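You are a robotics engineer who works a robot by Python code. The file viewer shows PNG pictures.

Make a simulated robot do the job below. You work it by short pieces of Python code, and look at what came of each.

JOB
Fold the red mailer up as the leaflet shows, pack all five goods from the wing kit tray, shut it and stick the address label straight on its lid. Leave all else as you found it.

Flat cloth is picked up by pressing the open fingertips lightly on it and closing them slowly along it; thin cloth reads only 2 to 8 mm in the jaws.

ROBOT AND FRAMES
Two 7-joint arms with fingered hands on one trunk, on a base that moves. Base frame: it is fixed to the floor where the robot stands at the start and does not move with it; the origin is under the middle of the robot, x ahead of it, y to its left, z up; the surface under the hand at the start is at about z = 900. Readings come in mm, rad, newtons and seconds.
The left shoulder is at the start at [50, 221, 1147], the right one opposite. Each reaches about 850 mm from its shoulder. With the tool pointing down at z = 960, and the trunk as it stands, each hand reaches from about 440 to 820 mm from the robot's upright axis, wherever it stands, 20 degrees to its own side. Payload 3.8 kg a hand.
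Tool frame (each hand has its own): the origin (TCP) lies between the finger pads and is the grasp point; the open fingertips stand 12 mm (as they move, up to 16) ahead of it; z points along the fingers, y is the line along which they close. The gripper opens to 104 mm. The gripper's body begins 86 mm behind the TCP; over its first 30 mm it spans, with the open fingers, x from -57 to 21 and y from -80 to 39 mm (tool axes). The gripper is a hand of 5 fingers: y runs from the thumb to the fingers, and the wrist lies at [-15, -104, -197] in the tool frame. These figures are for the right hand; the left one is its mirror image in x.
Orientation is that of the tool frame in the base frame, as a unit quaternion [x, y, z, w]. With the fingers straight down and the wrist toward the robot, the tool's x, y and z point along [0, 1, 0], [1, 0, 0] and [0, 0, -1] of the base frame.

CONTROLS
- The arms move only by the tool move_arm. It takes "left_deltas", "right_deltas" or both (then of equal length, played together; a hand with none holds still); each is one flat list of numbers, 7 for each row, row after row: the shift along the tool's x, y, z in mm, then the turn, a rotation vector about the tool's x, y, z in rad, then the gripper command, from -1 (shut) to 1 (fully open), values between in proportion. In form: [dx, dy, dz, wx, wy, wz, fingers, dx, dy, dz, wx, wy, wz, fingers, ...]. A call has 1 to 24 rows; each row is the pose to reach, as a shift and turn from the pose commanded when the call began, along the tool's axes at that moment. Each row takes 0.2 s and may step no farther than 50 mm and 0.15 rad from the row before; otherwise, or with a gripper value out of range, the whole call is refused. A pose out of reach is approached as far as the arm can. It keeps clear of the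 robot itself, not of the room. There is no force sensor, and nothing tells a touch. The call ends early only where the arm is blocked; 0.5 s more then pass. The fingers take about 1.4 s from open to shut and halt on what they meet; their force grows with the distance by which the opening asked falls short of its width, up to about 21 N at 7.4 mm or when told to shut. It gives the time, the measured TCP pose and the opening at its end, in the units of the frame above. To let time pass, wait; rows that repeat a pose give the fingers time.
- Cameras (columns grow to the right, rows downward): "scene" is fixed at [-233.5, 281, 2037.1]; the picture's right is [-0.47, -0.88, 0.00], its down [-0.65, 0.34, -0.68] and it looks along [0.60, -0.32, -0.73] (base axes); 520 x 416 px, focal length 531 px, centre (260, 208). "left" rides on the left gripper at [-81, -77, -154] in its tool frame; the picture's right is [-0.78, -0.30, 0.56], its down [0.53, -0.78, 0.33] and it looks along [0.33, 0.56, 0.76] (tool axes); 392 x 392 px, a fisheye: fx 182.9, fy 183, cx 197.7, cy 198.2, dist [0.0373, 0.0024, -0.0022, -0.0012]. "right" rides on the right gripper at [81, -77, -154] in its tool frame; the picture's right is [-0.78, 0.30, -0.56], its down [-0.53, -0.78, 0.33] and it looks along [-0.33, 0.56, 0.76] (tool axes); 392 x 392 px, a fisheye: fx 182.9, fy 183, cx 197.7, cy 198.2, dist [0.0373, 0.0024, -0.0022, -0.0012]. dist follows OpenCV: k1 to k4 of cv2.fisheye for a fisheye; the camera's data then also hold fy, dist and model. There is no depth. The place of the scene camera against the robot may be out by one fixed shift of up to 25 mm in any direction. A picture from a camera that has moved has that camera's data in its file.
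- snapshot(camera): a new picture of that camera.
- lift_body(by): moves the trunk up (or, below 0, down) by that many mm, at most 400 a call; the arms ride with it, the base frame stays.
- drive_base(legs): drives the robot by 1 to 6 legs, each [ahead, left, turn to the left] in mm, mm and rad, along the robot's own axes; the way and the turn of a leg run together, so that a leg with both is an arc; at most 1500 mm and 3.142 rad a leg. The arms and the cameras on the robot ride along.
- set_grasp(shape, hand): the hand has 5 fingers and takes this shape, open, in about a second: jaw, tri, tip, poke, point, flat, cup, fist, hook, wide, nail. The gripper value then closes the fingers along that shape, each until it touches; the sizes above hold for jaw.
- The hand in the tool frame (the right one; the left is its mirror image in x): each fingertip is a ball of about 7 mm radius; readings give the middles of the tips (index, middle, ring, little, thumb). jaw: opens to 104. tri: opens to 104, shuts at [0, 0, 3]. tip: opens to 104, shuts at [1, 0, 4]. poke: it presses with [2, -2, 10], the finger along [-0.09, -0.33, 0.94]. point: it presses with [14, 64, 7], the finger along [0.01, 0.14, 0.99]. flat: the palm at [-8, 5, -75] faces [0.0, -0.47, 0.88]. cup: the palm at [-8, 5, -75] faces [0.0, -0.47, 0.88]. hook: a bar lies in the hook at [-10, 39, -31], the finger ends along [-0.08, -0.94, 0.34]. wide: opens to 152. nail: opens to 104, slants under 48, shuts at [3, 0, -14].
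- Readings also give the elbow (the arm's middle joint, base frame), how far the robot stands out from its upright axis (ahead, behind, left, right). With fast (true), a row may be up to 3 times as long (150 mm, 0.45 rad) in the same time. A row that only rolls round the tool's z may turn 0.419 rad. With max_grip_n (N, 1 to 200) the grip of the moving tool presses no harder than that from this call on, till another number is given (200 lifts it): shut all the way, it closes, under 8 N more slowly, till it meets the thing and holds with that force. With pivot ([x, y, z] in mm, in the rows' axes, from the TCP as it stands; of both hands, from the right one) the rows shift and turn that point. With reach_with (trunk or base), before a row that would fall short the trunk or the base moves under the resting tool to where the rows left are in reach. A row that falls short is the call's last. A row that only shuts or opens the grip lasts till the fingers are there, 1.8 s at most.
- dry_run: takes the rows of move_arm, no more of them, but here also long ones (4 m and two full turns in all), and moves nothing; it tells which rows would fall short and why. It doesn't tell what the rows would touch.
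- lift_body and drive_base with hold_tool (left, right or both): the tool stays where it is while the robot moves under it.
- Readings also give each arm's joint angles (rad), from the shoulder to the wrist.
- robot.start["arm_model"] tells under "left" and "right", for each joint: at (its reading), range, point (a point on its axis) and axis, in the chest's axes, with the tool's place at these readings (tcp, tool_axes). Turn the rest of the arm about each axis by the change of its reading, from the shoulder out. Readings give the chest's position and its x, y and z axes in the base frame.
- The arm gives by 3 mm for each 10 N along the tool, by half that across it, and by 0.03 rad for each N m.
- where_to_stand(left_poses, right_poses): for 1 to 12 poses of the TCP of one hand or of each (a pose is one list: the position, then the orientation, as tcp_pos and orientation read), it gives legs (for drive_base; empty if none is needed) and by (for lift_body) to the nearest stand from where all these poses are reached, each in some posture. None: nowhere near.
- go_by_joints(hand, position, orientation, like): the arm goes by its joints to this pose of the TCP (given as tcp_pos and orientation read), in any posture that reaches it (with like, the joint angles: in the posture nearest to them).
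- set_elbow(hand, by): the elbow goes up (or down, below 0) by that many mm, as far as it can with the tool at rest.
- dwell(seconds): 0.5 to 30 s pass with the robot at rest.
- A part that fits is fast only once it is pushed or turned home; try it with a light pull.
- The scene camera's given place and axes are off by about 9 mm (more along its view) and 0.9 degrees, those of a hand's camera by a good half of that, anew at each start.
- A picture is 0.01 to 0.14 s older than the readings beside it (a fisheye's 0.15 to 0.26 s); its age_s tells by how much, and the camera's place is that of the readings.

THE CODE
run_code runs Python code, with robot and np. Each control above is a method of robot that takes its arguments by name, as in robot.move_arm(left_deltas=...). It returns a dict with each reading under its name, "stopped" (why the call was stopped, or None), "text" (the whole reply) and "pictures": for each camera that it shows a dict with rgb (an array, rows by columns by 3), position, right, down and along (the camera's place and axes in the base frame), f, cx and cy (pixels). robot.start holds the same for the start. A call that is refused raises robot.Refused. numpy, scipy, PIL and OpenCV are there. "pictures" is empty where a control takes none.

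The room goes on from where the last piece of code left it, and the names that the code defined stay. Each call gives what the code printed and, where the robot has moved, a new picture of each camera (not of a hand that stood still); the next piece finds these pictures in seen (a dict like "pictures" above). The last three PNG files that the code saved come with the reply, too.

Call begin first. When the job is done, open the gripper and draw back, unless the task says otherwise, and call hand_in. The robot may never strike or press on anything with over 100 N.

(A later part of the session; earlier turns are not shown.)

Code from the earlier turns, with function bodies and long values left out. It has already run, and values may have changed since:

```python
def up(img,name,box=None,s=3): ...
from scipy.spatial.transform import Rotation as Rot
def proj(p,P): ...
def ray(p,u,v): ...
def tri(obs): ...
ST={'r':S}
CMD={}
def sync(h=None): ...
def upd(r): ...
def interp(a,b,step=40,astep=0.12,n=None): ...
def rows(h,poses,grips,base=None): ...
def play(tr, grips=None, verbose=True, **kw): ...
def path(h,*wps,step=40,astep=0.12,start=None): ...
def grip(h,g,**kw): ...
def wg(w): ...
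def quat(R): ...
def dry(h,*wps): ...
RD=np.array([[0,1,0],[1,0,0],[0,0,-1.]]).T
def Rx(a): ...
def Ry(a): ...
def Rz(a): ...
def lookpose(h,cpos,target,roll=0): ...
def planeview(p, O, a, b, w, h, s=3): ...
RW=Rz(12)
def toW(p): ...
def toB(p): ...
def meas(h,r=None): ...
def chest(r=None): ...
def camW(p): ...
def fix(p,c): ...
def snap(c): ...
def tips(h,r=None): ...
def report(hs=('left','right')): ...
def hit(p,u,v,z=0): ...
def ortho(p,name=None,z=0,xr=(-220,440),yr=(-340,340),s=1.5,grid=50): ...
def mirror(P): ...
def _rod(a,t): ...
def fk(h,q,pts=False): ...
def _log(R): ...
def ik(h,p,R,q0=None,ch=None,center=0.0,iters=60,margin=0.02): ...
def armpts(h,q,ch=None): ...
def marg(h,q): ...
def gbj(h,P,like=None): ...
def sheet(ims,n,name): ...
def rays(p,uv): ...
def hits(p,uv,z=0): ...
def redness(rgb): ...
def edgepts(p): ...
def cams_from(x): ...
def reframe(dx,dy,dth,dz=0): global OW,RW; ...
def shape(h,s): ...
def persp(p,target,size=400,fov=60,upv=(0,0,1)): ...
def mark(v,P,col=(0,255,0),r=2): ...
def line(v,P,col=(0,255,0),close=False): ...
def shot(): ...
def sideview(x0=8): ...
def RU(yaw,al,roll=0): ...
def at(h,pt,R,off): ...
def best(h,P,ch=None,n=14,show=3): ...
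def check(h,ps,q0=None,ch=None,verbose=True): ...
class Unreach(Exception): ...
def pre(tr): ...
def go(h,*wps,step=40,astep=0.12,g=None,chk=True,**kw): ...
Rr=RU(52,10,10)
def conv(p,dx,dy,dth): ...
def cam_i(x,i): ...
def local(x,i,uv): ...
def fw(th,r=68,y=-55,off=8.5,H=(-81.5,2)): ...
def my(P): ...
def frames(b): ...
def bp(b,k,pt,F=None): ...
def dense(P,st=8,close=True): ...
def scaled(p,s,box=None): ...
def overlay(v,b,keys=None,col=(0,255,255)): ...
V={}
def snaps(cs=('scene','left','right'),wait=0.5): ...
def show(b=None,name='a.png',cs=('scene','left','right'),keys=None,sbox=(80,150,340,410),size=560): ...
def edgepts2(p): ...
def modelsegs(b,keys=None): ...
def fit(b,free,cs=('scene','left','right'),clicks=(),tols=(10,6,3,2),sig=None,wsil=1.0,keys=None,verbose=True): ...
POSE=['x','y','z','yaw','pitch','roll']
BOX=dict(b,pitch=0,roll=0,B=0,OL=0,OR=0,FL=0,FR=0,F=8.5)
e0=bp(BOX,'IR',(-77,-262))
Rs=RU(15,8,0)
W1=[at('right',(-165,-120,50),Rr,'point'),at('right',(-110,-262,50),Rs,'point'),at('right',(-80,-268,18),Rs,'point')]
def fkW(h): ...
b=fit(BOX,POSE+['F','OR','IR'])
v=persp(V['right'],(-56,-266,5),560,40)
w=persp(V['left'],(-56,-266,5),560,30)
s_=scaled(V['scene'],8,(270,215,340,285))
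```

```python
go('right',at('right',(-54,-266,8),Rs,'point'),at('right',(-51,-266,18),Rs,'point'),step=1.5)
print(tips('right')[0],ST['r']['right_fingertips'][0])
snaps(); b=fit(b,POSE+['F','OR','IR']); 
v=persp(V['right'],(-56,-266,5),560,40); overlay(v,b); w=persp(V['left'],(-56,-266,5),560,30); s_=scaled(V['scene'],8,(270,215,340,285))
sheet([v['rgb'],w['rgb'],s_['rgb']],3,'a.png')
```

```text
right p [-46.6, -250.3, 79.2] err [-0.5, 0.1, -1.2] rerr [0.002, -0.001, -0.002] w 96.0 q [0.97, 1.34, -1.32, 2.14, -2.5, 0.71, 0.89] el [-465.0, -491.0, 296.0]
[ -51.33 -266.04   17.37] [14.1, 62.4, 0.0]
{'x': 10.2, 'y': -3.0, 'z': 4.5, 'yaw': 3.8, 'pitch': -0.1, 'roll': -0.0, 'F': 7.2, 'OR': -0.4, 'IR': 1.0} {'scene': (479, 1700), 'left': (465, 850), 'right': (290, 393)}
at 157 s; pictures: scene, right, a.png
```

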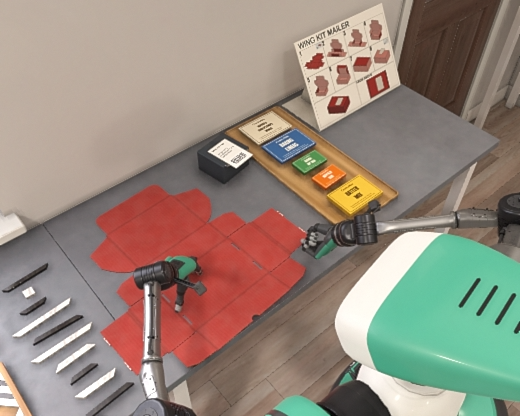

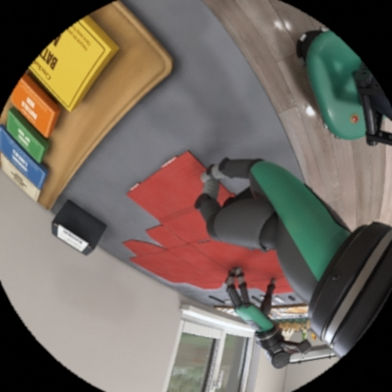

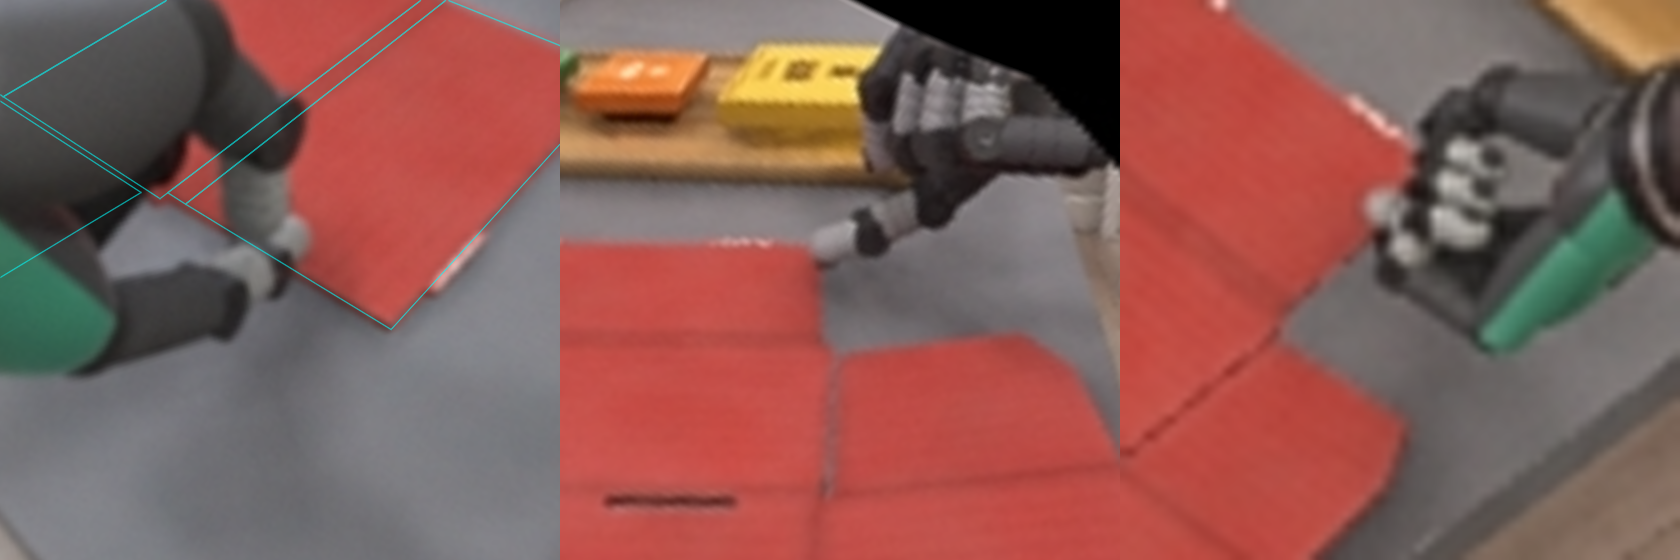

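```python
go('right',at('right',(-70,-266,70),Rs,'point'))
def basepose():
    x,y,th=ST['r']['robot x, y, heading']; p=toW([x,y,900]); return p[0],p[1],np.degrees(th)-np.degrees(np.arctan2(RW[1,0],RW[0,0]))
print(basepose(),chest(),ST['r']['trunk travel left (down, up)'])
def chest_at(x,y,hd,z=355):
    f=(z-253)/102; return np.array([x,y,0])+Rz(hd)@[-3-26*f,0,z],Rz(hd)@Ry(8.1-5.2*f)
def evalpath(h,ps,ch,q0):
    q,e,er=ik(h,*ps[0],q0,ch,center=0.3,iters=40); m=9
    for P in ps:
        q,e,er=ik(h,*P,q,ch,center=0.15,iters=14)
        if e>3 or er>0.03: return -e/100
        m=min(m,marg(h,q))
    return m
def arcB(th,x0=-15,r=232,y=-20,off=9,F=14):
    # finger centre under the front wall, base tilted by th about the back crease
    b=dict(BOX,x=0,y=0,z=0,yaw=0,pitch=0,roll=0,F=F); p=bp(b,'F',(81.5-r,y,-off))-[81.5,0,0]
    return Ry(th)@p+[81.5+x0,0,2]
qL=ST['r']['left_joint angles'];qR=ST['r']['right_joint angles']
for bx,hd,z in [(-557,0,355),(-520,0,355),(-520,-12,355),(-500,-12,355),(-520,-12,280),(-490,-15,355),(-470,-15,355)]:
  for by in (0,60):
    ch=chest_at(bx,by,hd,z)
    mL=evalpath('left',[(np.array([100,80,12.]),Rz(-85)@RD)],ch,qL)
    mR=[evalpath('right',[at('right',arcB(t,y=-30),RU(yw,10,10),'point') for t in (0,15,30,42,52)],ch,qR) for yw in (50,70)]
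    print(bx,by,hd,z,round(mL,2),np.round(mR,2))
print([arcB(t) for t in (0,15,30,42,52)])
```

```text
right p [-66.1, -249.5, 132.5] err [-1.0, 0.9, 0.1] rerr [0.001, -0.002, -0.003] w 96.0 q [1.03, 1.45, -1.25, 2.27, -2.35, 0.79, 0.84] el [-483.0, -501.0, 321.0]
(np.float64(-560.1109496624744), np.float64(8.567878415157697), np.float64(-0.3378693122001444)) (array([-580.85,    7.4 ,  351.1 ]), array([[ 1.  ,  0.  ,  0.05],
       [-0.  ,  1.  , -0.  ],
       [-0.05,  0.  ,  1.  ]])) [-325.0, 131.0]
-557 0 0 355 -0.55 [0.19 0.36]
-557 60 0 355 -0.63 [0.17 0.35]
-520 0 0 355 -0.11 [0.07 0.22]
-520 60 0 355 -0.25 [0.04 0.22]
-520 0 -12 355 0.73 [0.22 0.39]
-520 60 -12 355 0.77 [0.2  0.39]
-500 0 -12 355 0.75 [0.15 0.32]
-500 60 -12 355 0.79 [0.13 0.31]
-520 0 -12 280 0.67 [0.11 0.27]
-520 60 -12 280 0.71 [0.08 0.27]
-490 0 -15 355 0.78 [0.16 0.32]
-490 60 -15 355 0.81 [0.14 0.32]
-470 0 -15 355 0.81 [0.09 0.25]
-470 60 -15 355 0.84 [0.07 0.25]
[array([-165.63,  -20.  ,    9.96]), array([-155.66,  -20.  ,   69.77]), array([-130.55,  -20.  ,  124.96]), array([-100.68,  -20.  ,  163.24]), array([-70.14, -20.  , 189.82])]
at 158 s; pictures: scene, right
```

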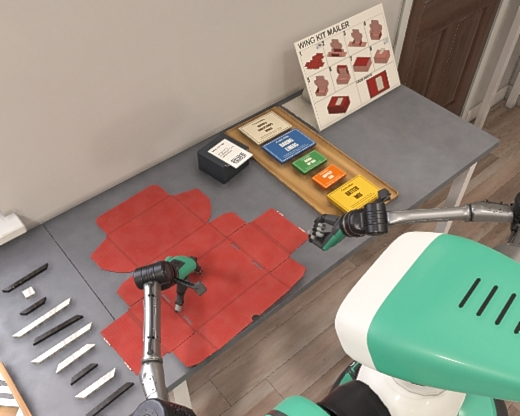

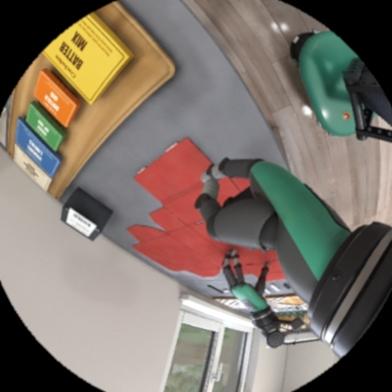

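```python
BOX.update(x=b['x'],y=b['y'],yaw=b['yaw'],z=3.5,F=8)
def carry(h,b0,x,y,yaw):
    p,R=CMD[h]; Rm=Rz(yaw-b0['yaw']); c0=np.array([b0['x'],b0['y'],0]); return (Rm@(p-c0)+[x,y,0],Rm@R)
go('left',carry('left',BOX,-15,0,0),step=5,astep=0.02)
snaps(); b=fit(dict(BOX,x=-12,y=0,yaw=0.5),['x','y','z','yaw','F'],tols=(14,8,4,2)); show(b)
```

```text
left p [3.1, 67.6, 13.7] err [-1.2, 0.7, 3.7] rerr [-0.01, -0.001, 0.002] w 100.2 q [0.98, 0.47, -0.95, 1.29, 1.28, -1.09, -0.57] el [-310.0, 339.0, 201.0]
{'x': 10.3, 'y': -2.5, 'z': 4.2, 'yaw': 3.8, 'F': 6.9} {'scene': (479, 1773), 'left': (447, 754), 'right': (266, 366)}
at 160 s; pictures: scene, left, a.png
```

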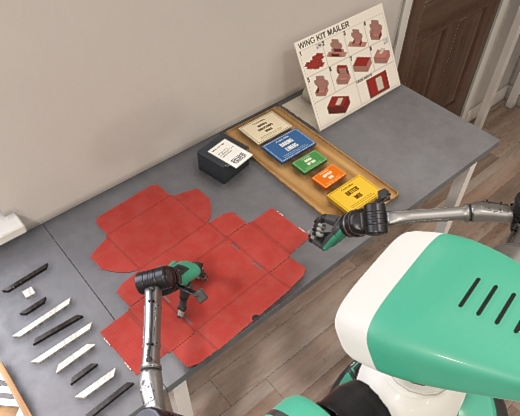

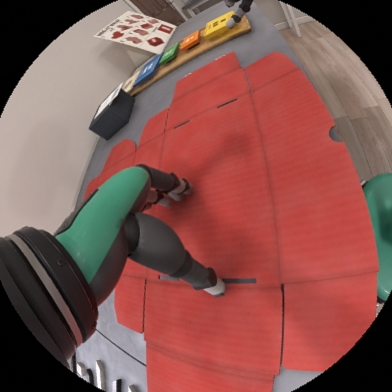

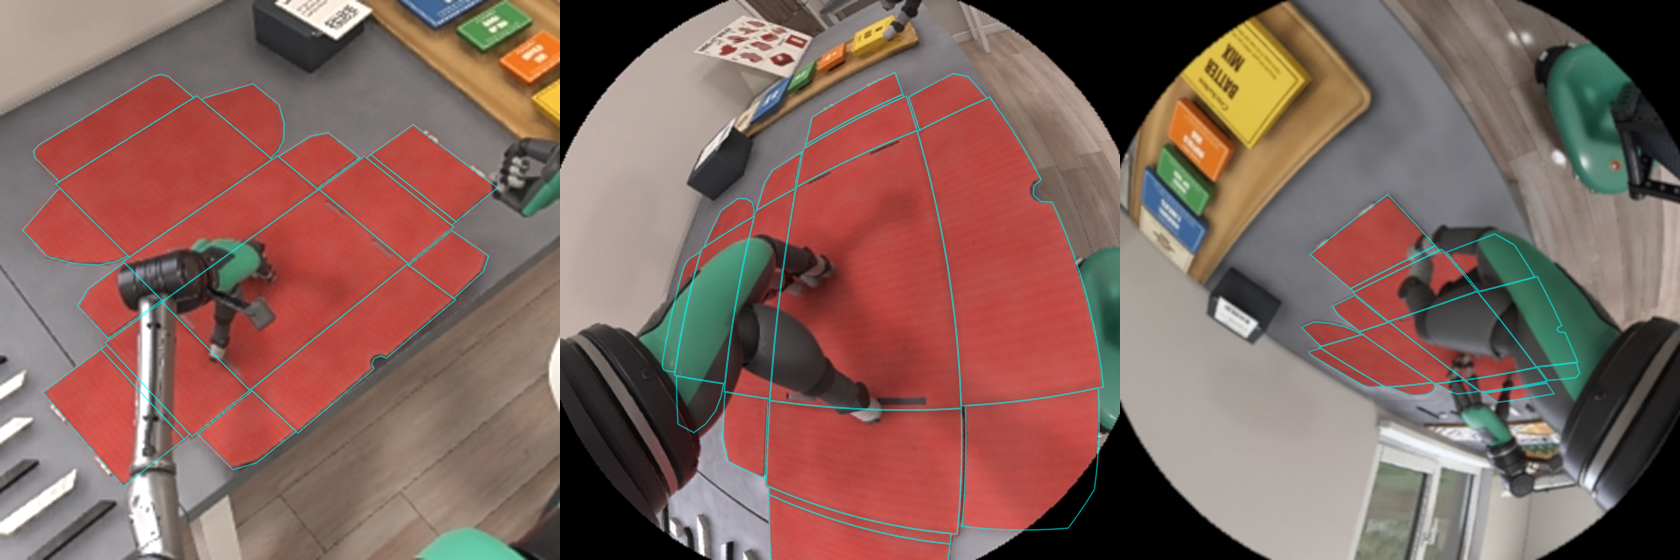

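```python
BOX.update(x=b['x'],y=b['y'],yaw=b['yaw'],z=3.8,F=7.5)
go('left',[0,90,120])
go('right',at('right',(-60,-170,150),RU(50,10,10),'point'))
def drive(x,y,hd,**kw):
    bx,by,bh=basepose(); d=Rz(bh).T@np.array([x-bx,y-by,0]); legs=[]
    if np.hypot(d[0],d[1])>3: legs.append([float(d[0]),float(d[1]),0.0])
    if abs(hd-bh)>0.4: legs.append([0.0,0.0,float(np.radians(hd-bh))])
    r=upd(robot.drive_base(legs=legs,**kw)); 
    if r['stopped']: print('STOP',r['stopped'])
    upd(robot.dwell(seconds=0.5)); sync(); print('base',np.round(basepose(),1))
drive(-505,10,-12); report()
```

```text
left p [-0.3, 87.5, 122.8] err [-0.3, -2.5, 2.8] rerr [-0.0, 0.002, -0.002] w 100.2 q [1.11, 0.55, -0.89, 1.42, 1.35, -1.28, -0.47] el [-304.0, 359.0, 240.0]
right p [-55.9, -158.3, 213.6] err [-1.1, 1.4, 0.1] rerr [0.001, 0.002, 0.001] w 96.0 q [1.2, 1.26, -1.1, 2.0, -1.38, 0.96, -0.15] el [-433.0, -485.0, 319.0]
base [-507.6    8.1  -11.1]
left p [61.8, -20.0, 122.1] err [0.0, 0.0, 0.0] rerr [0.0, 0.0, 0.0] w 100.2 q [1.11, 0.54, -0.89, 1.41, 1.35, -1.28, -0.47] el [-182.0, 299.0, 241.0]
right p [-38.1, -251.4, 212.6] err [0.0, 0.0, 0.0] rerr [0.0, 0.0, 0.0] w 96.0 q [1.2, 1.26, -1.1, 2.0, -1.38, 0.96, -0.15] el [-477.0, -500.0, 319.0]
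at 166 s; pictures: scene, right, left
```

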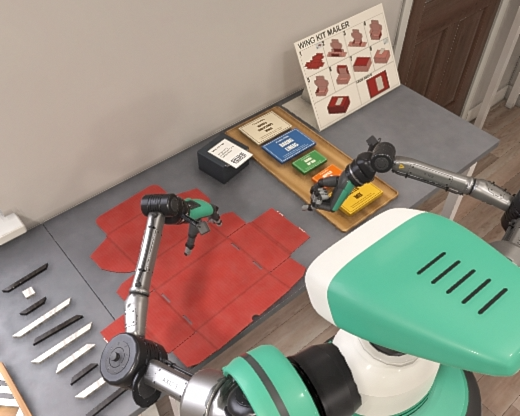

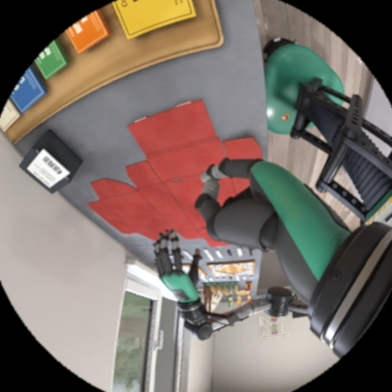

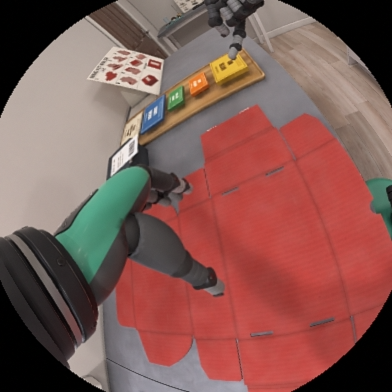

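```python
snaps(); fit(BOX,['x','y','yaw'],cs=('scene',)); fit(BOX,['x','y','yaw'],cs=('left',)); fit(BOX,['x','y','yaw'],cs=('right',))
def bw(pt,b=None):
    b=b or BOX; return Rz(b['yaw'])@np.array(pt,float)+[b['x'],b['y'],0]
def bR(R,b=None): return Rz((b or BOX)['yaw'])@R
RLh=bR(Rz(-86)@RD)
go('left',(bw((110,55,60)),RLh))
def elbow(h,by):
    r=upd(robot.set_elbow(hand=h,by=by)); report([h])
elbow('left',80)
go('left',bw((110,55,20)),bw((110,55,9.5)),step=10); upd(robot.dwell(seconds=0.5)); report(['left']); print(tips('left'))
```

```text
{'x': 10.4, 'y': -2.8, 'yaw': 3.9} {'scene': (417, 1764)}
{'x': 11.1, 'y': -4.2, 'yaw': 3.9} {'left': (394, 646)}
{'x': 10.4, 'y': -3.0, 'yaw': 3.7} {'right': (327, 397)}
left p [114.6, 58.4, 61.9] err [-1.8, -1.3, 1.9] rerr [-0.002, 0.0, -0.001] w 100.2 q [1.09, 0.53, -0.83, 1.04, 1.48, -1.31, -0.98] el [-186.0, 302.0, 239.0]
left p [114.7, 58.0, 62.0] err [-1.7, -1.7, 2.0] rerr [-0.0, -0.004, 0.001] w 100.2 q [1.46, 0.64, -1.58, 1.04, 2.07, -1.02, -1.04] el [-169.0, 321.0, 310.0]
left p [117.2, 59.4, 13.0] err [0.8, -0.3, 3.5] rerr [-0.012, -0.006, -0.001] w 99.7 q [1.35, 0.6, -1.54, 0.94, 2.07, -0.98, -1.14] el [-170.0, 309.0, 286.0]
left p [117.5, 59.4, 12.7] err [1.1, -0.3, 3.2] rerr [-0.014, -0.007, -0.001] w 99.5 q [1.35, 0.6, -1.54, 0.94, 2.07, -0.98, -1.14] el [-168.0, 309.0, 286.0]
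[[119.48   1.13  10.65]
 [135.77   3.83   9.43]
 [153.33   3.65  13.96]
 [167.45   8.88  32.8 ]
 [108.78 118.68  11.19]]
at 171 s; pictures: scene, left
```

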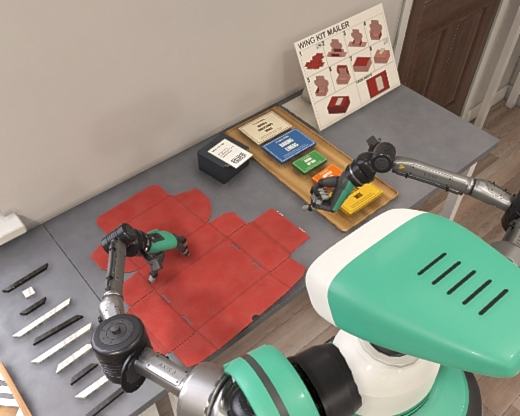

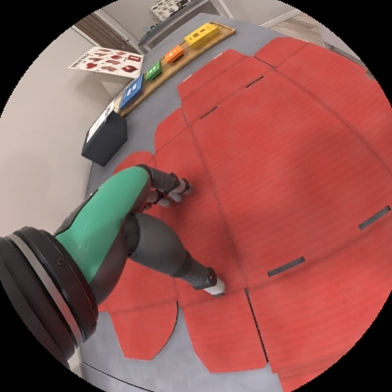

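```python
Rr=RU(58,10,3)
def arcB(th,r=228,y=85,off=9,F=13):
    b=dict(BOX,x=0,y=0,z=0,yaw=0,pitch=0,roll=0,F=F); p=bp(b,'F',(81.5-r,y,-off))-[81.5,0,0]
    return bw(Ry(th)@p+[81.5,0,2])
print([arcB(t) for t in (0,3,10,20,30,40,52)])
W1=[(-120,-60,90),(-180,60,40),(-180,72,0)]
W2=[(-161,72,0),(-160.5,72,8),(-157.5,72,16),(-149,72,27),arcB(6),arcB(13),arcB(20)]
W3=[arcB(t) for t in (28,36,44,52)]
check('right',path('right',*[at('right',w,Rr,'point') for w in W1+W2+W3]))
go('right',*[at('right',w,Rr,'point') for w in W1]); upd(robot.dwell(seconds=0.5)); print(tips('right')[0])
go('right',*[at('right',w,Rr,'point') for w in W2],step=6); print(tips('right')[0])
snaps()
def tilted(th,**kw):
    c=bw(Ry(th)@np.array([-81.5,0,0])+[81.5,0,3.5]); return dict(BOX,x=c[0],y=c[1],z=c[2],pitch=th,B=th,**kw)
b=fit(tilted(20,F=13),POSE+['F','B','lid']); show(b); report(['left'])
```

```text
[array([-141.87,   72.59,    7.85]), array([-141.25,   72.63,   19.8 ]), array([-137.39,   72.88,   47.42]), array([-126.13,   73.63,   85.6 ]), array([-108.42,   74.81,  121.25]), array([-84.8 ,  76.38, 153.27]), array([-49.69,  78.72, 185.55])]
  check right True margin,joint,row (0.18, 4, 7) q end [1.35, 0.36, -1.21, 1.9, -1.89, 1.16, 0.29]
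right p [-186.4, 85.2, 61.4] err [-3.3, -1.7, -1.3] rerr [0.002, 0.001, 0.004] w 96.0 q [0.92, 0.57, -1.51, 2.25, -2.53, 0.97, 0.52] el [-358.0, -382.0, 185.0]
[-182.79   70.22   -0.73]
right p [-135.0, 86.8, 147.8] err [-5.8, -1.7, -0.5] rerr [0.001, 0.009, 0.002] w 0.1 q [1.12, 0.5, -1.35, 2.18, -2.21, 1.08, 0.45] el [-314.0, -370.0, 229.0]
[-132.15   72.1    85.13]
{'x': 26.2, 'y': -1.2, 'z': 23.7, 'yaw': 2.1, 'pitch': 14.1, 'roll': -0.2, 'F': 15.1, 'B': 13.1, 'lid': 1.7} {'scene': (345, 1571), 'left': (406, 864), 'right': (232, 361)}
left p [117.3, 57.9, 14.1] err [0.8, -1.9, 4.6] rerr [-0.018, -0.009, 0.003] w 100.3 q [1.38, 0.6, -1.59, 0.94, 2.11, -0.96, -1.14] el [-166.0, 311.0, 286.0]
at 181 s; pictures: scene, right, a.png
```

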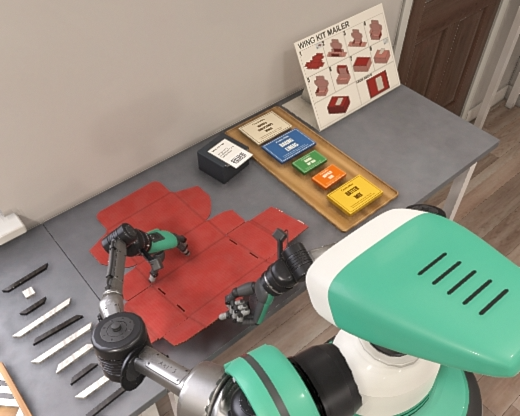

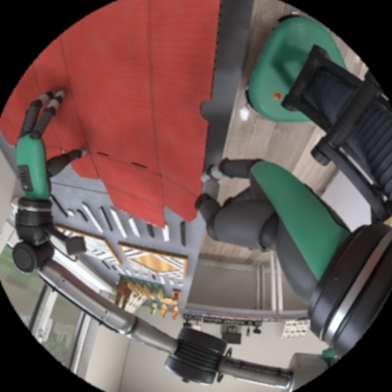

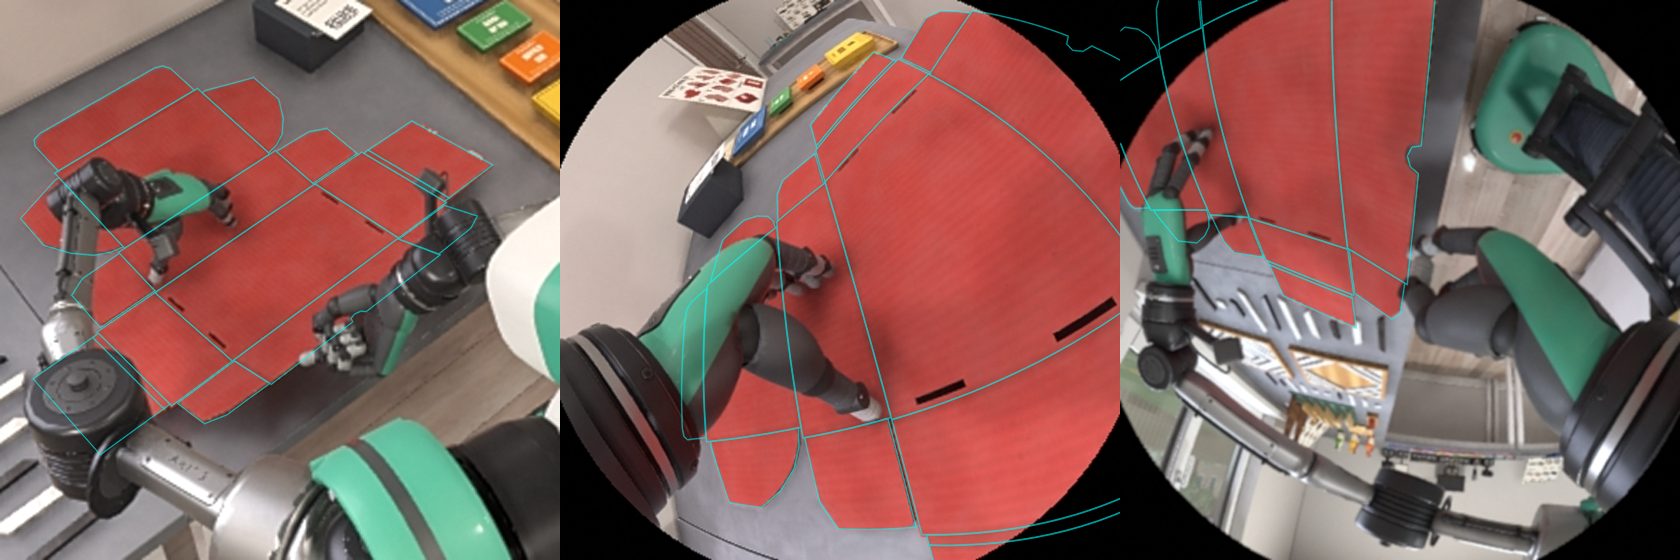

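```python
def edge_at(a,r,y=72,H=(102.6,3.5)): return np.array([H[0]-r*np.cos(np.radians(a)),y,H[1]+r*np.sin(np.radians(a))])
OFFE=np.array([0.0,0,2.0])
print(edge_at(19.1,242.5)+OFFE)
go('right',*[at('right',edge_at(a,r)+OFFE,Rr,'point') for a,r in [(23,242),(27,241.5),(31,241),(35,240.3)]],step=6); print(tips('right')[0])
snaps(); BOX.update(x=24,y=-1.2,yaw=2.1)
b=fit(tilted(28,F=20),POSE+['F','B','lid']); show(b); report(['left']); print(bp(b,'F',(-163,75)))
```

```text
[-126.55   72.     84.85]
right p [-102.7, 84.8, 206.9] err [-5.4, -2.1, 0.9] rerr [0.002, 0.008, 0.005] w 96.1 q [1.23, 0.45, -1.24, 2.1, -2.02, 1.15, 0.39] el [-297.0, -363.0, 256.0]
[-99.96  70.36 144.93]
{'x': 34.2, 'y': -1.4, 'z': 44.4, 'yaw': 2.2, 'pitch': 29.2, 'roll': -0.2, 'F': 17.1, 'B': 27.9, 'lid': 1.8} {'scene': (290, 1593), 'left': (378, 804), 'right': (291, 367)}
left p [117.9, 59.0, 13.9] err [1.5, -0.7, 4.4] rerr [-0.018, -0.009, 0.003] w 100.3 q [1.38, 0.6, -1.59, 0.94, 2.11, -0.96, -1.14] el [-166.0, 311.0, 286.0]
[-96.1   68.85 142.89]
at 184 s; pictures: scene, right, a.png
```

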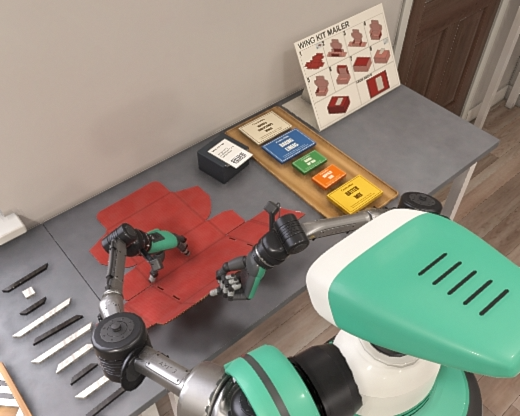

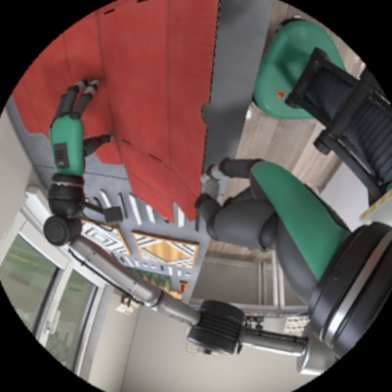

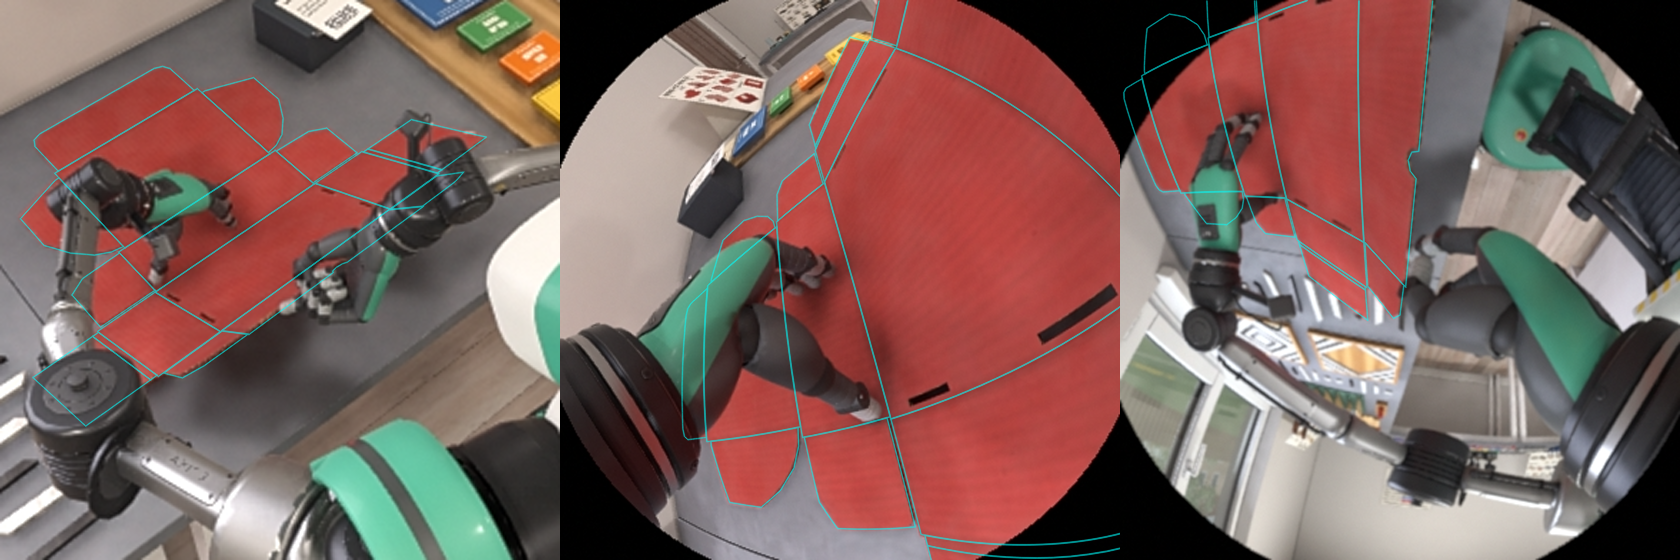

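```python
go('right',*[at('right',edge_at(a,r)+OFFE,Rr,'point') for a,r in [(40,239.6),(45,238.9),(50,238.2),(55,237.5)]],step=6); print(tips('right')[0])
snaps()
b=fit(tilted(48,F=20),POSE+['F','B','lid']); show(b); report(['left']); print(bp(b,'F',(-163,75)))
```

```text
right p [-43.0, 85.5, 264.0] err [-6.4, -1.4, 1.3] rerr [0.001, 0.004, 0.003] w 96.1 q [1.35, 0.35, -1.15, 1.86, -1.86, 1.2, 0.24] el [-271.0, -337.0, 288.0]
[-40.27  69.55 201.75]
{'x': 51.8, 'y': -0.3, 'z': 64.6, 'yaw': 1.8, 'pitch': 48.0, 'roll': -0.4, 'F': 22.0, 'B': 47.0, 'lid': 1.6} {'scene': (253, 1485), 'left': (366, 839), 'right': (290, 337)}
left p [117.9, 58.9, 14.1] err [1.5, -0.8, 4.6] rerr [-0.016, -0.009, 0.001] w 100.3 q [1.38, 0.6, -1.59, 0.94, 2.11, -0.96, -1.14] el [-166.0, 311.0, 286.0]
[-33.34  72.36 201.38]
at 188 s; pictures: scene, right, a.png
```

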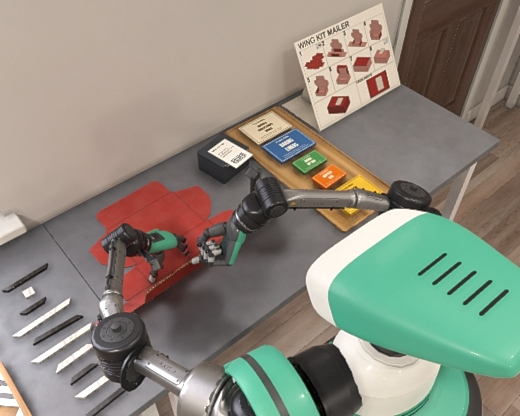

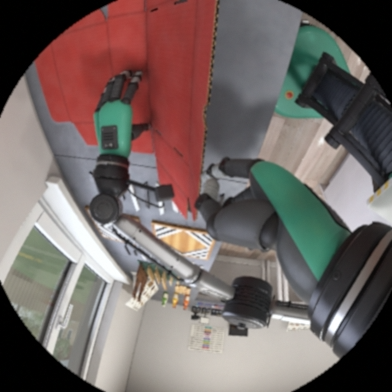

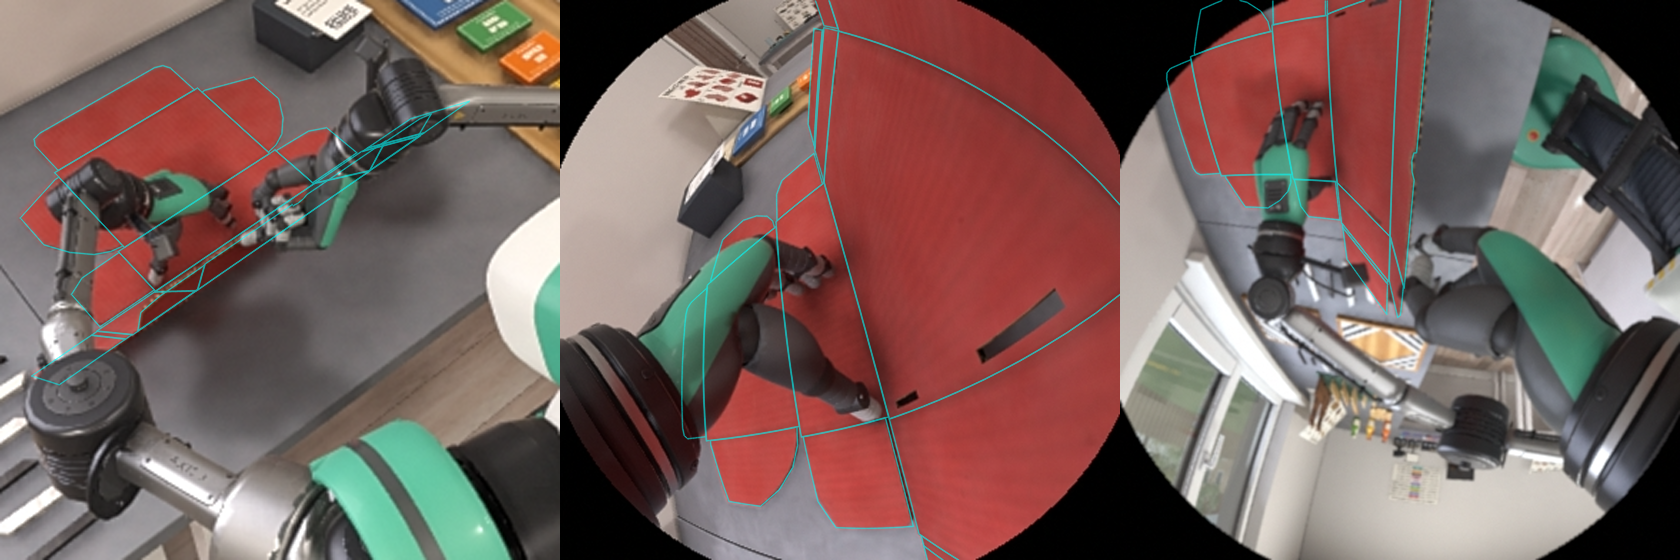

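```python
go('right',*[at('right',edge_at(a,r)+OFFE,Rr,'point') for a,r in [(50,238.2),(45,239),(40,240),(35,241),(30,242),(25,243),(20,246),(17,262)]],step=8); print(tips('right')[0])
snaps()
b=fit(tilted(23,F=8),POSE+['F','B','lid']); show(b); report(['left']); print(bp(b,'F',(-163,75)))
```

```text
right p [-152.9, 85.3, 145.1] err [-2.0, -1.6, 0.3] rerr [-0.003, -0.001, 0.001] w 0.1 q [1.1, 0.52, -1.37, 2.25, -2.26, 1.09, 0.5] el [-322.0, -375.0, 224.0]
[-150.     69.42   82.8 ]
{'x': 29.1, 'y': -1.0, 'z': 32.8, 'yaw': 1.7, 'pitch': 19.8, 'roll': -0.4, 'F': 9.1, 'B': 18.9, 'lid': 1.5} {'scene': (355, 1616), 'left': (375, 799), 'right': (275, 435)}
left p [117.8, 59.1, 14.4] err [1.4, -0.7, 4.9] rerr [-0.018, -0.007, -0.001] w 99.8 q [1.38, 0.6, -1.59, 0.94, 2.11, -0.96, -1.15] el [-169.0, 313.0, 289.0]
[-121.31   69.68   99.23]
at 194 s; pictures: scene, right, a.png
```

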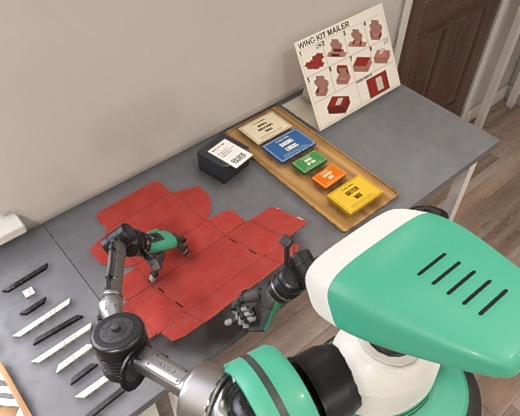

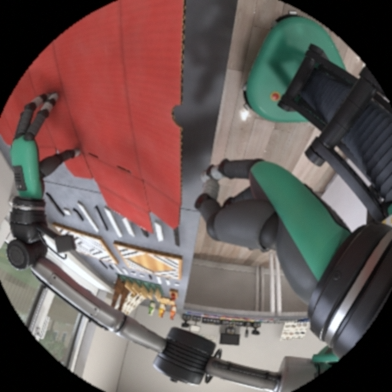

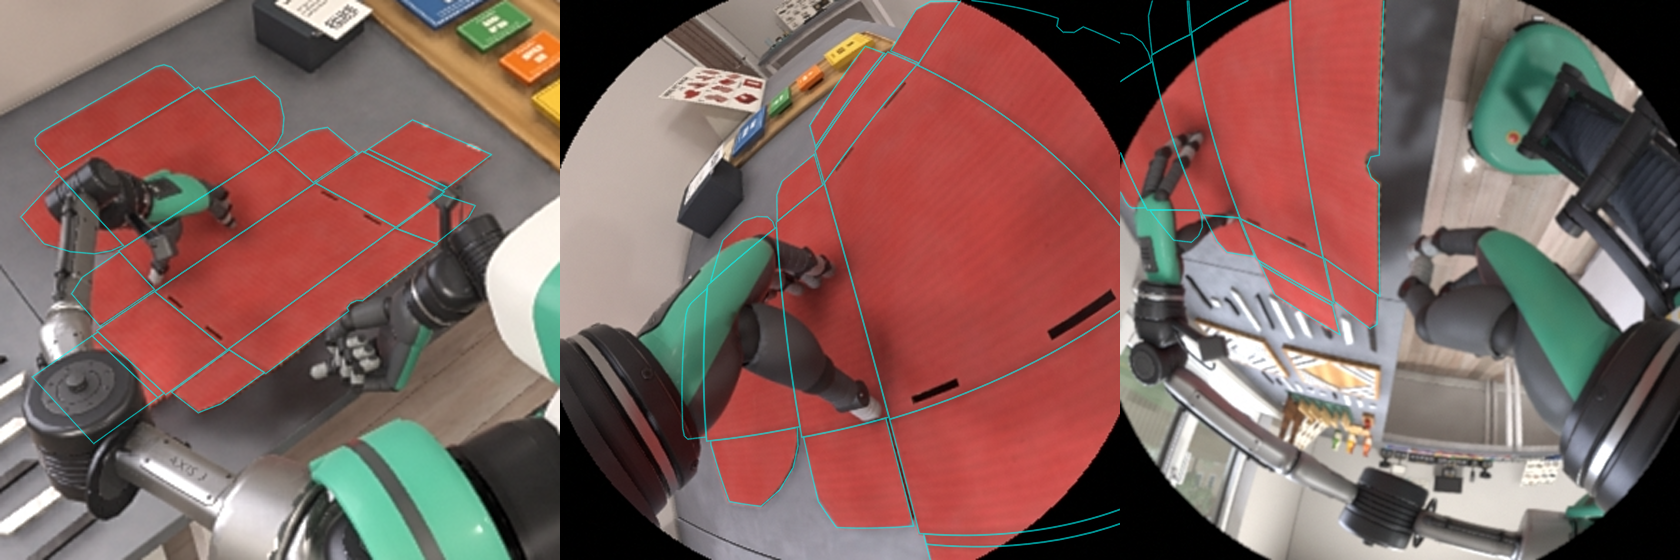

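```python
bT=dict(b)
go('right',*[at('right',w,Rr,'point') for w in [(-148,-25,76),(-109,-25,80)]],step=15); print(tips('right')[[0,4]])
go('left',CMD['left'][0]+[0,0,25],step=5); go('left',CMD['left'][0]+[-20,0,85],step=20)
snaps()
b=fit(bT,POSE+['F','B','lid']); show(b)
```

```text
right p [-115.5, -12.6, 143.2] err [-3.4, -2.5, 0.5] rerr [-0.002, -0.001, 0.001] w 0.1 q [1.11, 0.83, -1.3, 2.24, -1.98, 0.94, 0.18] el [-378.0, -440.0, 255.0]
[[-112.46  -28.45   80.88]
 [-119.07  -49.43  116.61]]
left p [117.2, 60.2, 35.4] err [0.8, 0.5, 0.9] rerr [-0.002, -0.002, -0.001] w 104.1 q [1.42, 0.62, -1.59, 0.99, 2.08, -1.0, -1.09] el [-168.0, 315.0, 300.0]
left p [95.4, 59.3, 121.0] err [-1.1, -0.4, 1.5] rerr [-0.002, -0.002, -0.001] w 104.1 q [1.56, 0.74, -1.59, 1.22, 2.05, -1.06, -0.91] el [-179.0, 347.0, 341.0]
{'x': 29.2, 'y': -1.1, 'z': 32.0, 'yaw': 2.0, 'pitch': 19.5, 'roll': -0.3, 'F': 8.3, 'B': 18.5, 'lid': 1.4} {'scene': (304, 1526), 'left': (435, 618), 'right': (323, 347)}
at 200 s; pictures: scene, right, left, a.png
```

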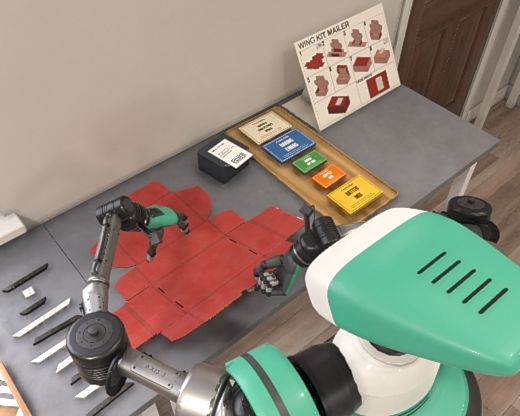

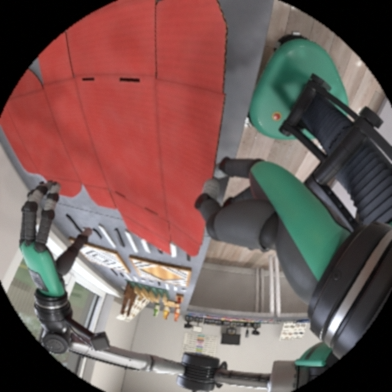

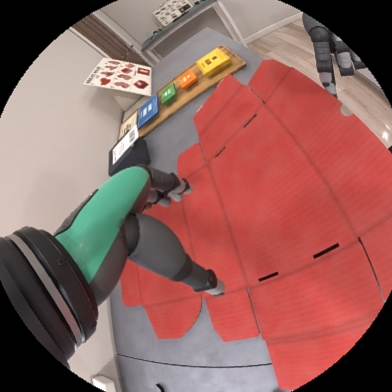

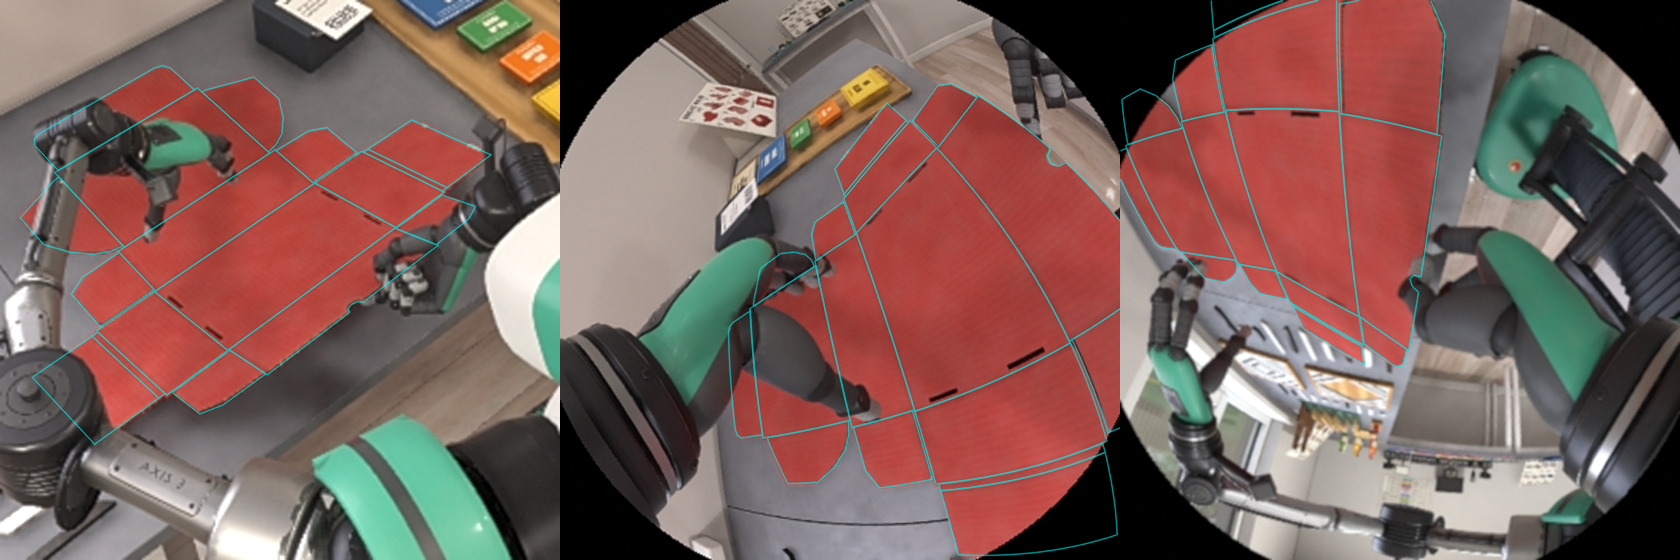

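```python
BOX.update(x=24.4,y=-1.2,yaw=1.9,F=8.5,B=18)
RLh=bR(Rz(-80)@RD)
def go2(L=None,R=None,step=40,astep=0.12,g=None,chk=True,**kw):
    # lists of waypoints of equal length, played together
    tr={'left':[],'right':[]}; cur=dict(CMD)
    for a,b_ in zip(L,R):
        w={}
        for h,x in (('left',a),('right',b_)):
            w[h]=(np.array(x[0],float),x[1]) if isinstance(x,tuple) else (np.array(x,float),cur[h][1])
        n=max(len(interp(cur[h],w[h],step,astep)) for h in w)
        for h in w: tr[h]+=interp(cur[h],w[h],n=n); cur[h]=w[h]
    if chk: pre(tr)
    if not play(tr,g,**kw): raise Unreach('stopped')
def Lp(th,press=0):
    p=bp(tilted(th),'base',(-16,35)); return (np.array([p[0]+5,p[1],p[2]+10.5-press]),RLh)
def Rp(th):
    p=bp(tilted(th,F=9),'F',(-149,-28,-13)); p[2]=max(p[2],9.5); return at('right',p+[3,0,0],Rr,'point')
go('left',Lp(19.5,-30))
go2([Lp(19.5,-4),Lp(15),Lp(10),Lp(5),Lp(1),Lp(0,5.5)],[Rp(19),Rp(15),Rp(10),Rp(5),Rp(1),Rp(0)],step=7)
snaps()
b=fit(dict(BOX,F=11,B=18,lid=-3),POSE+['F','B','lid']); show(b); print(tips('right')[0],bp(b,'F',(-163,-28)))
```

```text
left p [17.1, 32.6, 78.1] err [-0.7, -0.8, 1.6] rerr [-0.006, 0.0, -0.002] w 104.1 q [1.55, 0.89, -1.7, 1.65, 1.85, -0.81, -0.56] el [-198.0, 385.0, 336.0]
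left p [13.0, 31.4, 11.0] err [0.8, -1.9, 2.5] rerr [-0.018, -0.008, -0.002] w 103.2 q [1.44, 0.86, -1.74, 1.59, 1.83, -0.68, -0.64] el [-198.0, 381.0, 308.0]
right p [-129.8, -21.0, 70.2] err [-5.0, -1.8, -2.0] rerr [-0.0, 0.002, 0.004] w 0.0 q [0.98, 0.87, -1.4, 2.2, -2.13, 0.8, 0.13] el [-400.0, -446.0, 233.0]
{'x': 23.0, 'y': -2.9, 'z': 3.0, 'yaw': 2.3, 'pitch': -0.3, 'roll': 0.1, 'F': 15.5, 'B': 17.6, 'lid': 0.8} {'scene': (409, 1677), 'left': (407, 869), 'right': (247, 494)}
[-127.22  -34.67    8.63] [-135.88  -37.31   23.97]
at 205 s; pictures: scene, right, left, a.png
```

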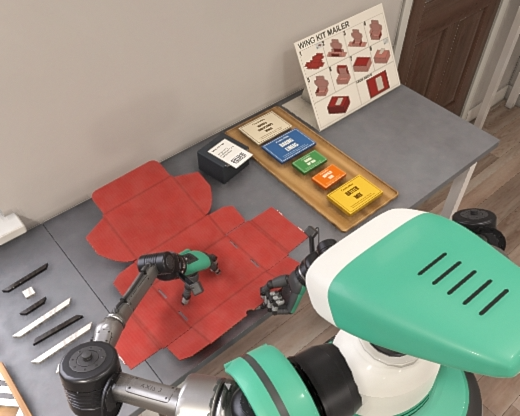

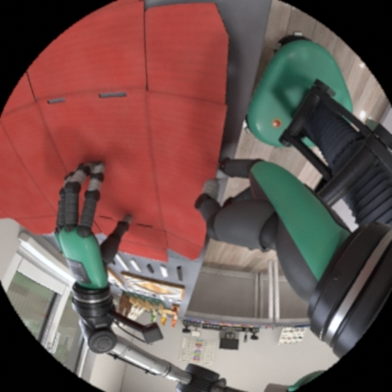

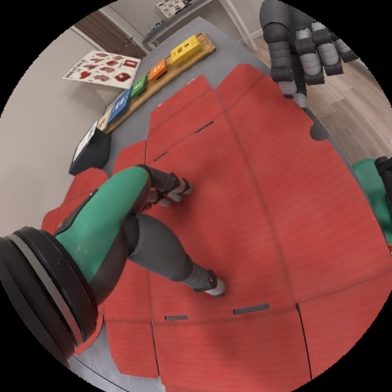

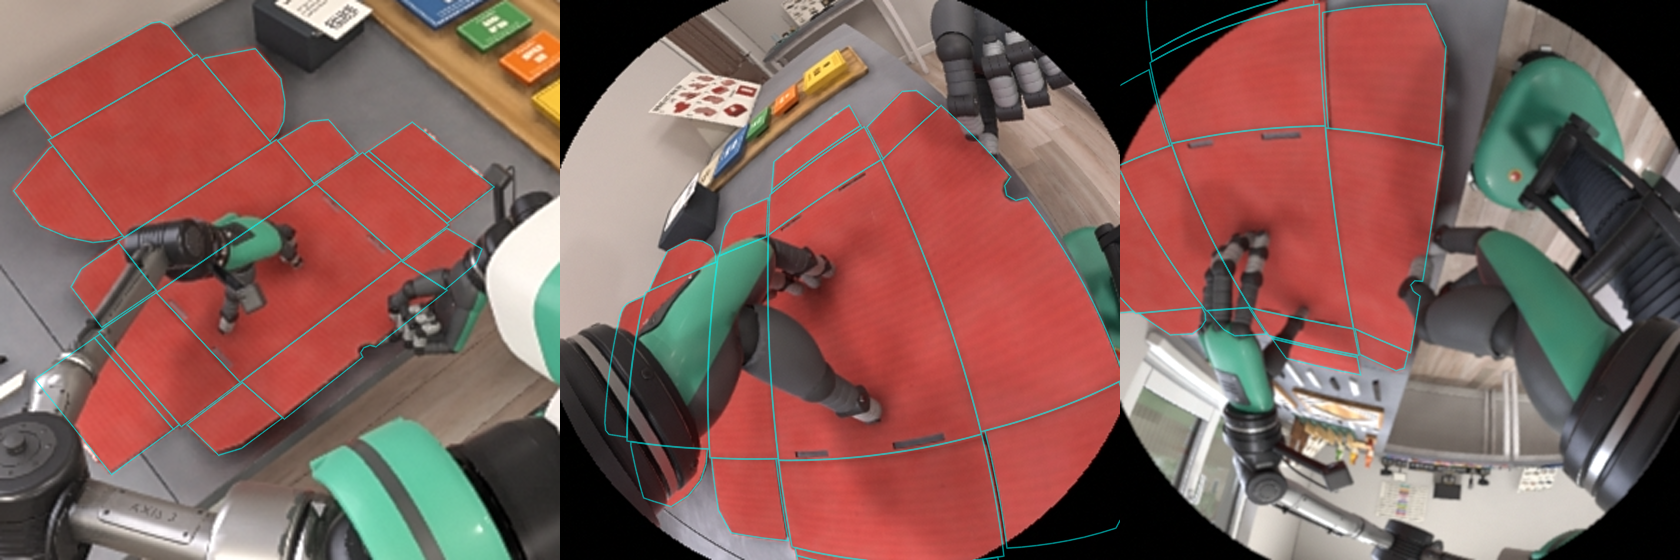

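```python
BOX.update(x=23,y=-2.7,yaw=2.3,z=3.0,B=17.6,lid=0.5)
def pan(k,ang,pt,b=None):
    return bp(dict(b or BOX,**{k:ang}),k,pt)
BI={'left':np.zeros(3),'right':np.array([-4.5,-1.8,-1.0])}
def ptF(a,r=70,off=9.5): return at('right',pan('F',a,(-81.5-r,-32,-off))-BI['right'],Rr,'point')
print(ptF(17)[0]-CMD['right'][0])
go('right',*[ptF(a,r) for a,r in [(22,71),(30,70),(45,69),(60,68),(75,68),(85,68),(95,68)]],step=7); print(tips('right')[0])
snaps(); b=fit(dict(BOX,F=95),POSE+['F','B','lid']); show(b)
go('right',*[ptF(a,68) for a in (85,72,60,50)],step=7)
snaps(); b=fit(dict(b,F=75),POSE+['F','B','lid','FL','FR']); show(b,'b.png')
```

```text
[-0.52 -4.78  5.88]
right p [-63.1, -23.7, 135.2] err [-3.9, -2.4, -0.0] rerr [-0.0, 0.006, 0.002] w 95.9 q [1.13, 0.76, -1.29, 2.04, -1.86, 0.92, 0.01] el [-360.0, -431.0, 253.0]
[-59.73 -37.32  75.4 ]
{'x': 24.4, 'y': -3.2, 'z': 4.1, 'yaw': 3.0, 'pitch': -1.2, 'roll': -0.1, 'F': 95.2, 'B': 15.3, 'lid': 1.1} {'scene': (362, 1539), 'left': (655, 1153), 'right': (297, 394)}
right p [-109.4, -26.5, 112.7] err [-2.8, -3.3, 0.0] rerr [-0.004, 0.001, 0.003] w 95.9 q [1.07, 0.87, -1.34, 2.19, -1.99, 0.86, 0.1] el [-387.0, -449.0, 248.0]
{'x': 25.9, 'y': -4.1, 'z': 2.5, 'yaw': 3.0, 'pitch': -1.8, 'roll': -0.1, 'F': 67.7, 'B': 14.9, 'lid': 0.7, 'FL': -1.2, 'FR': 0.3} {'scene': (374, 1603), 'left': (614, 988), 'right': (313, 482)}
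at 216 s; pictures: scene, right, left, a.png, b.png
```

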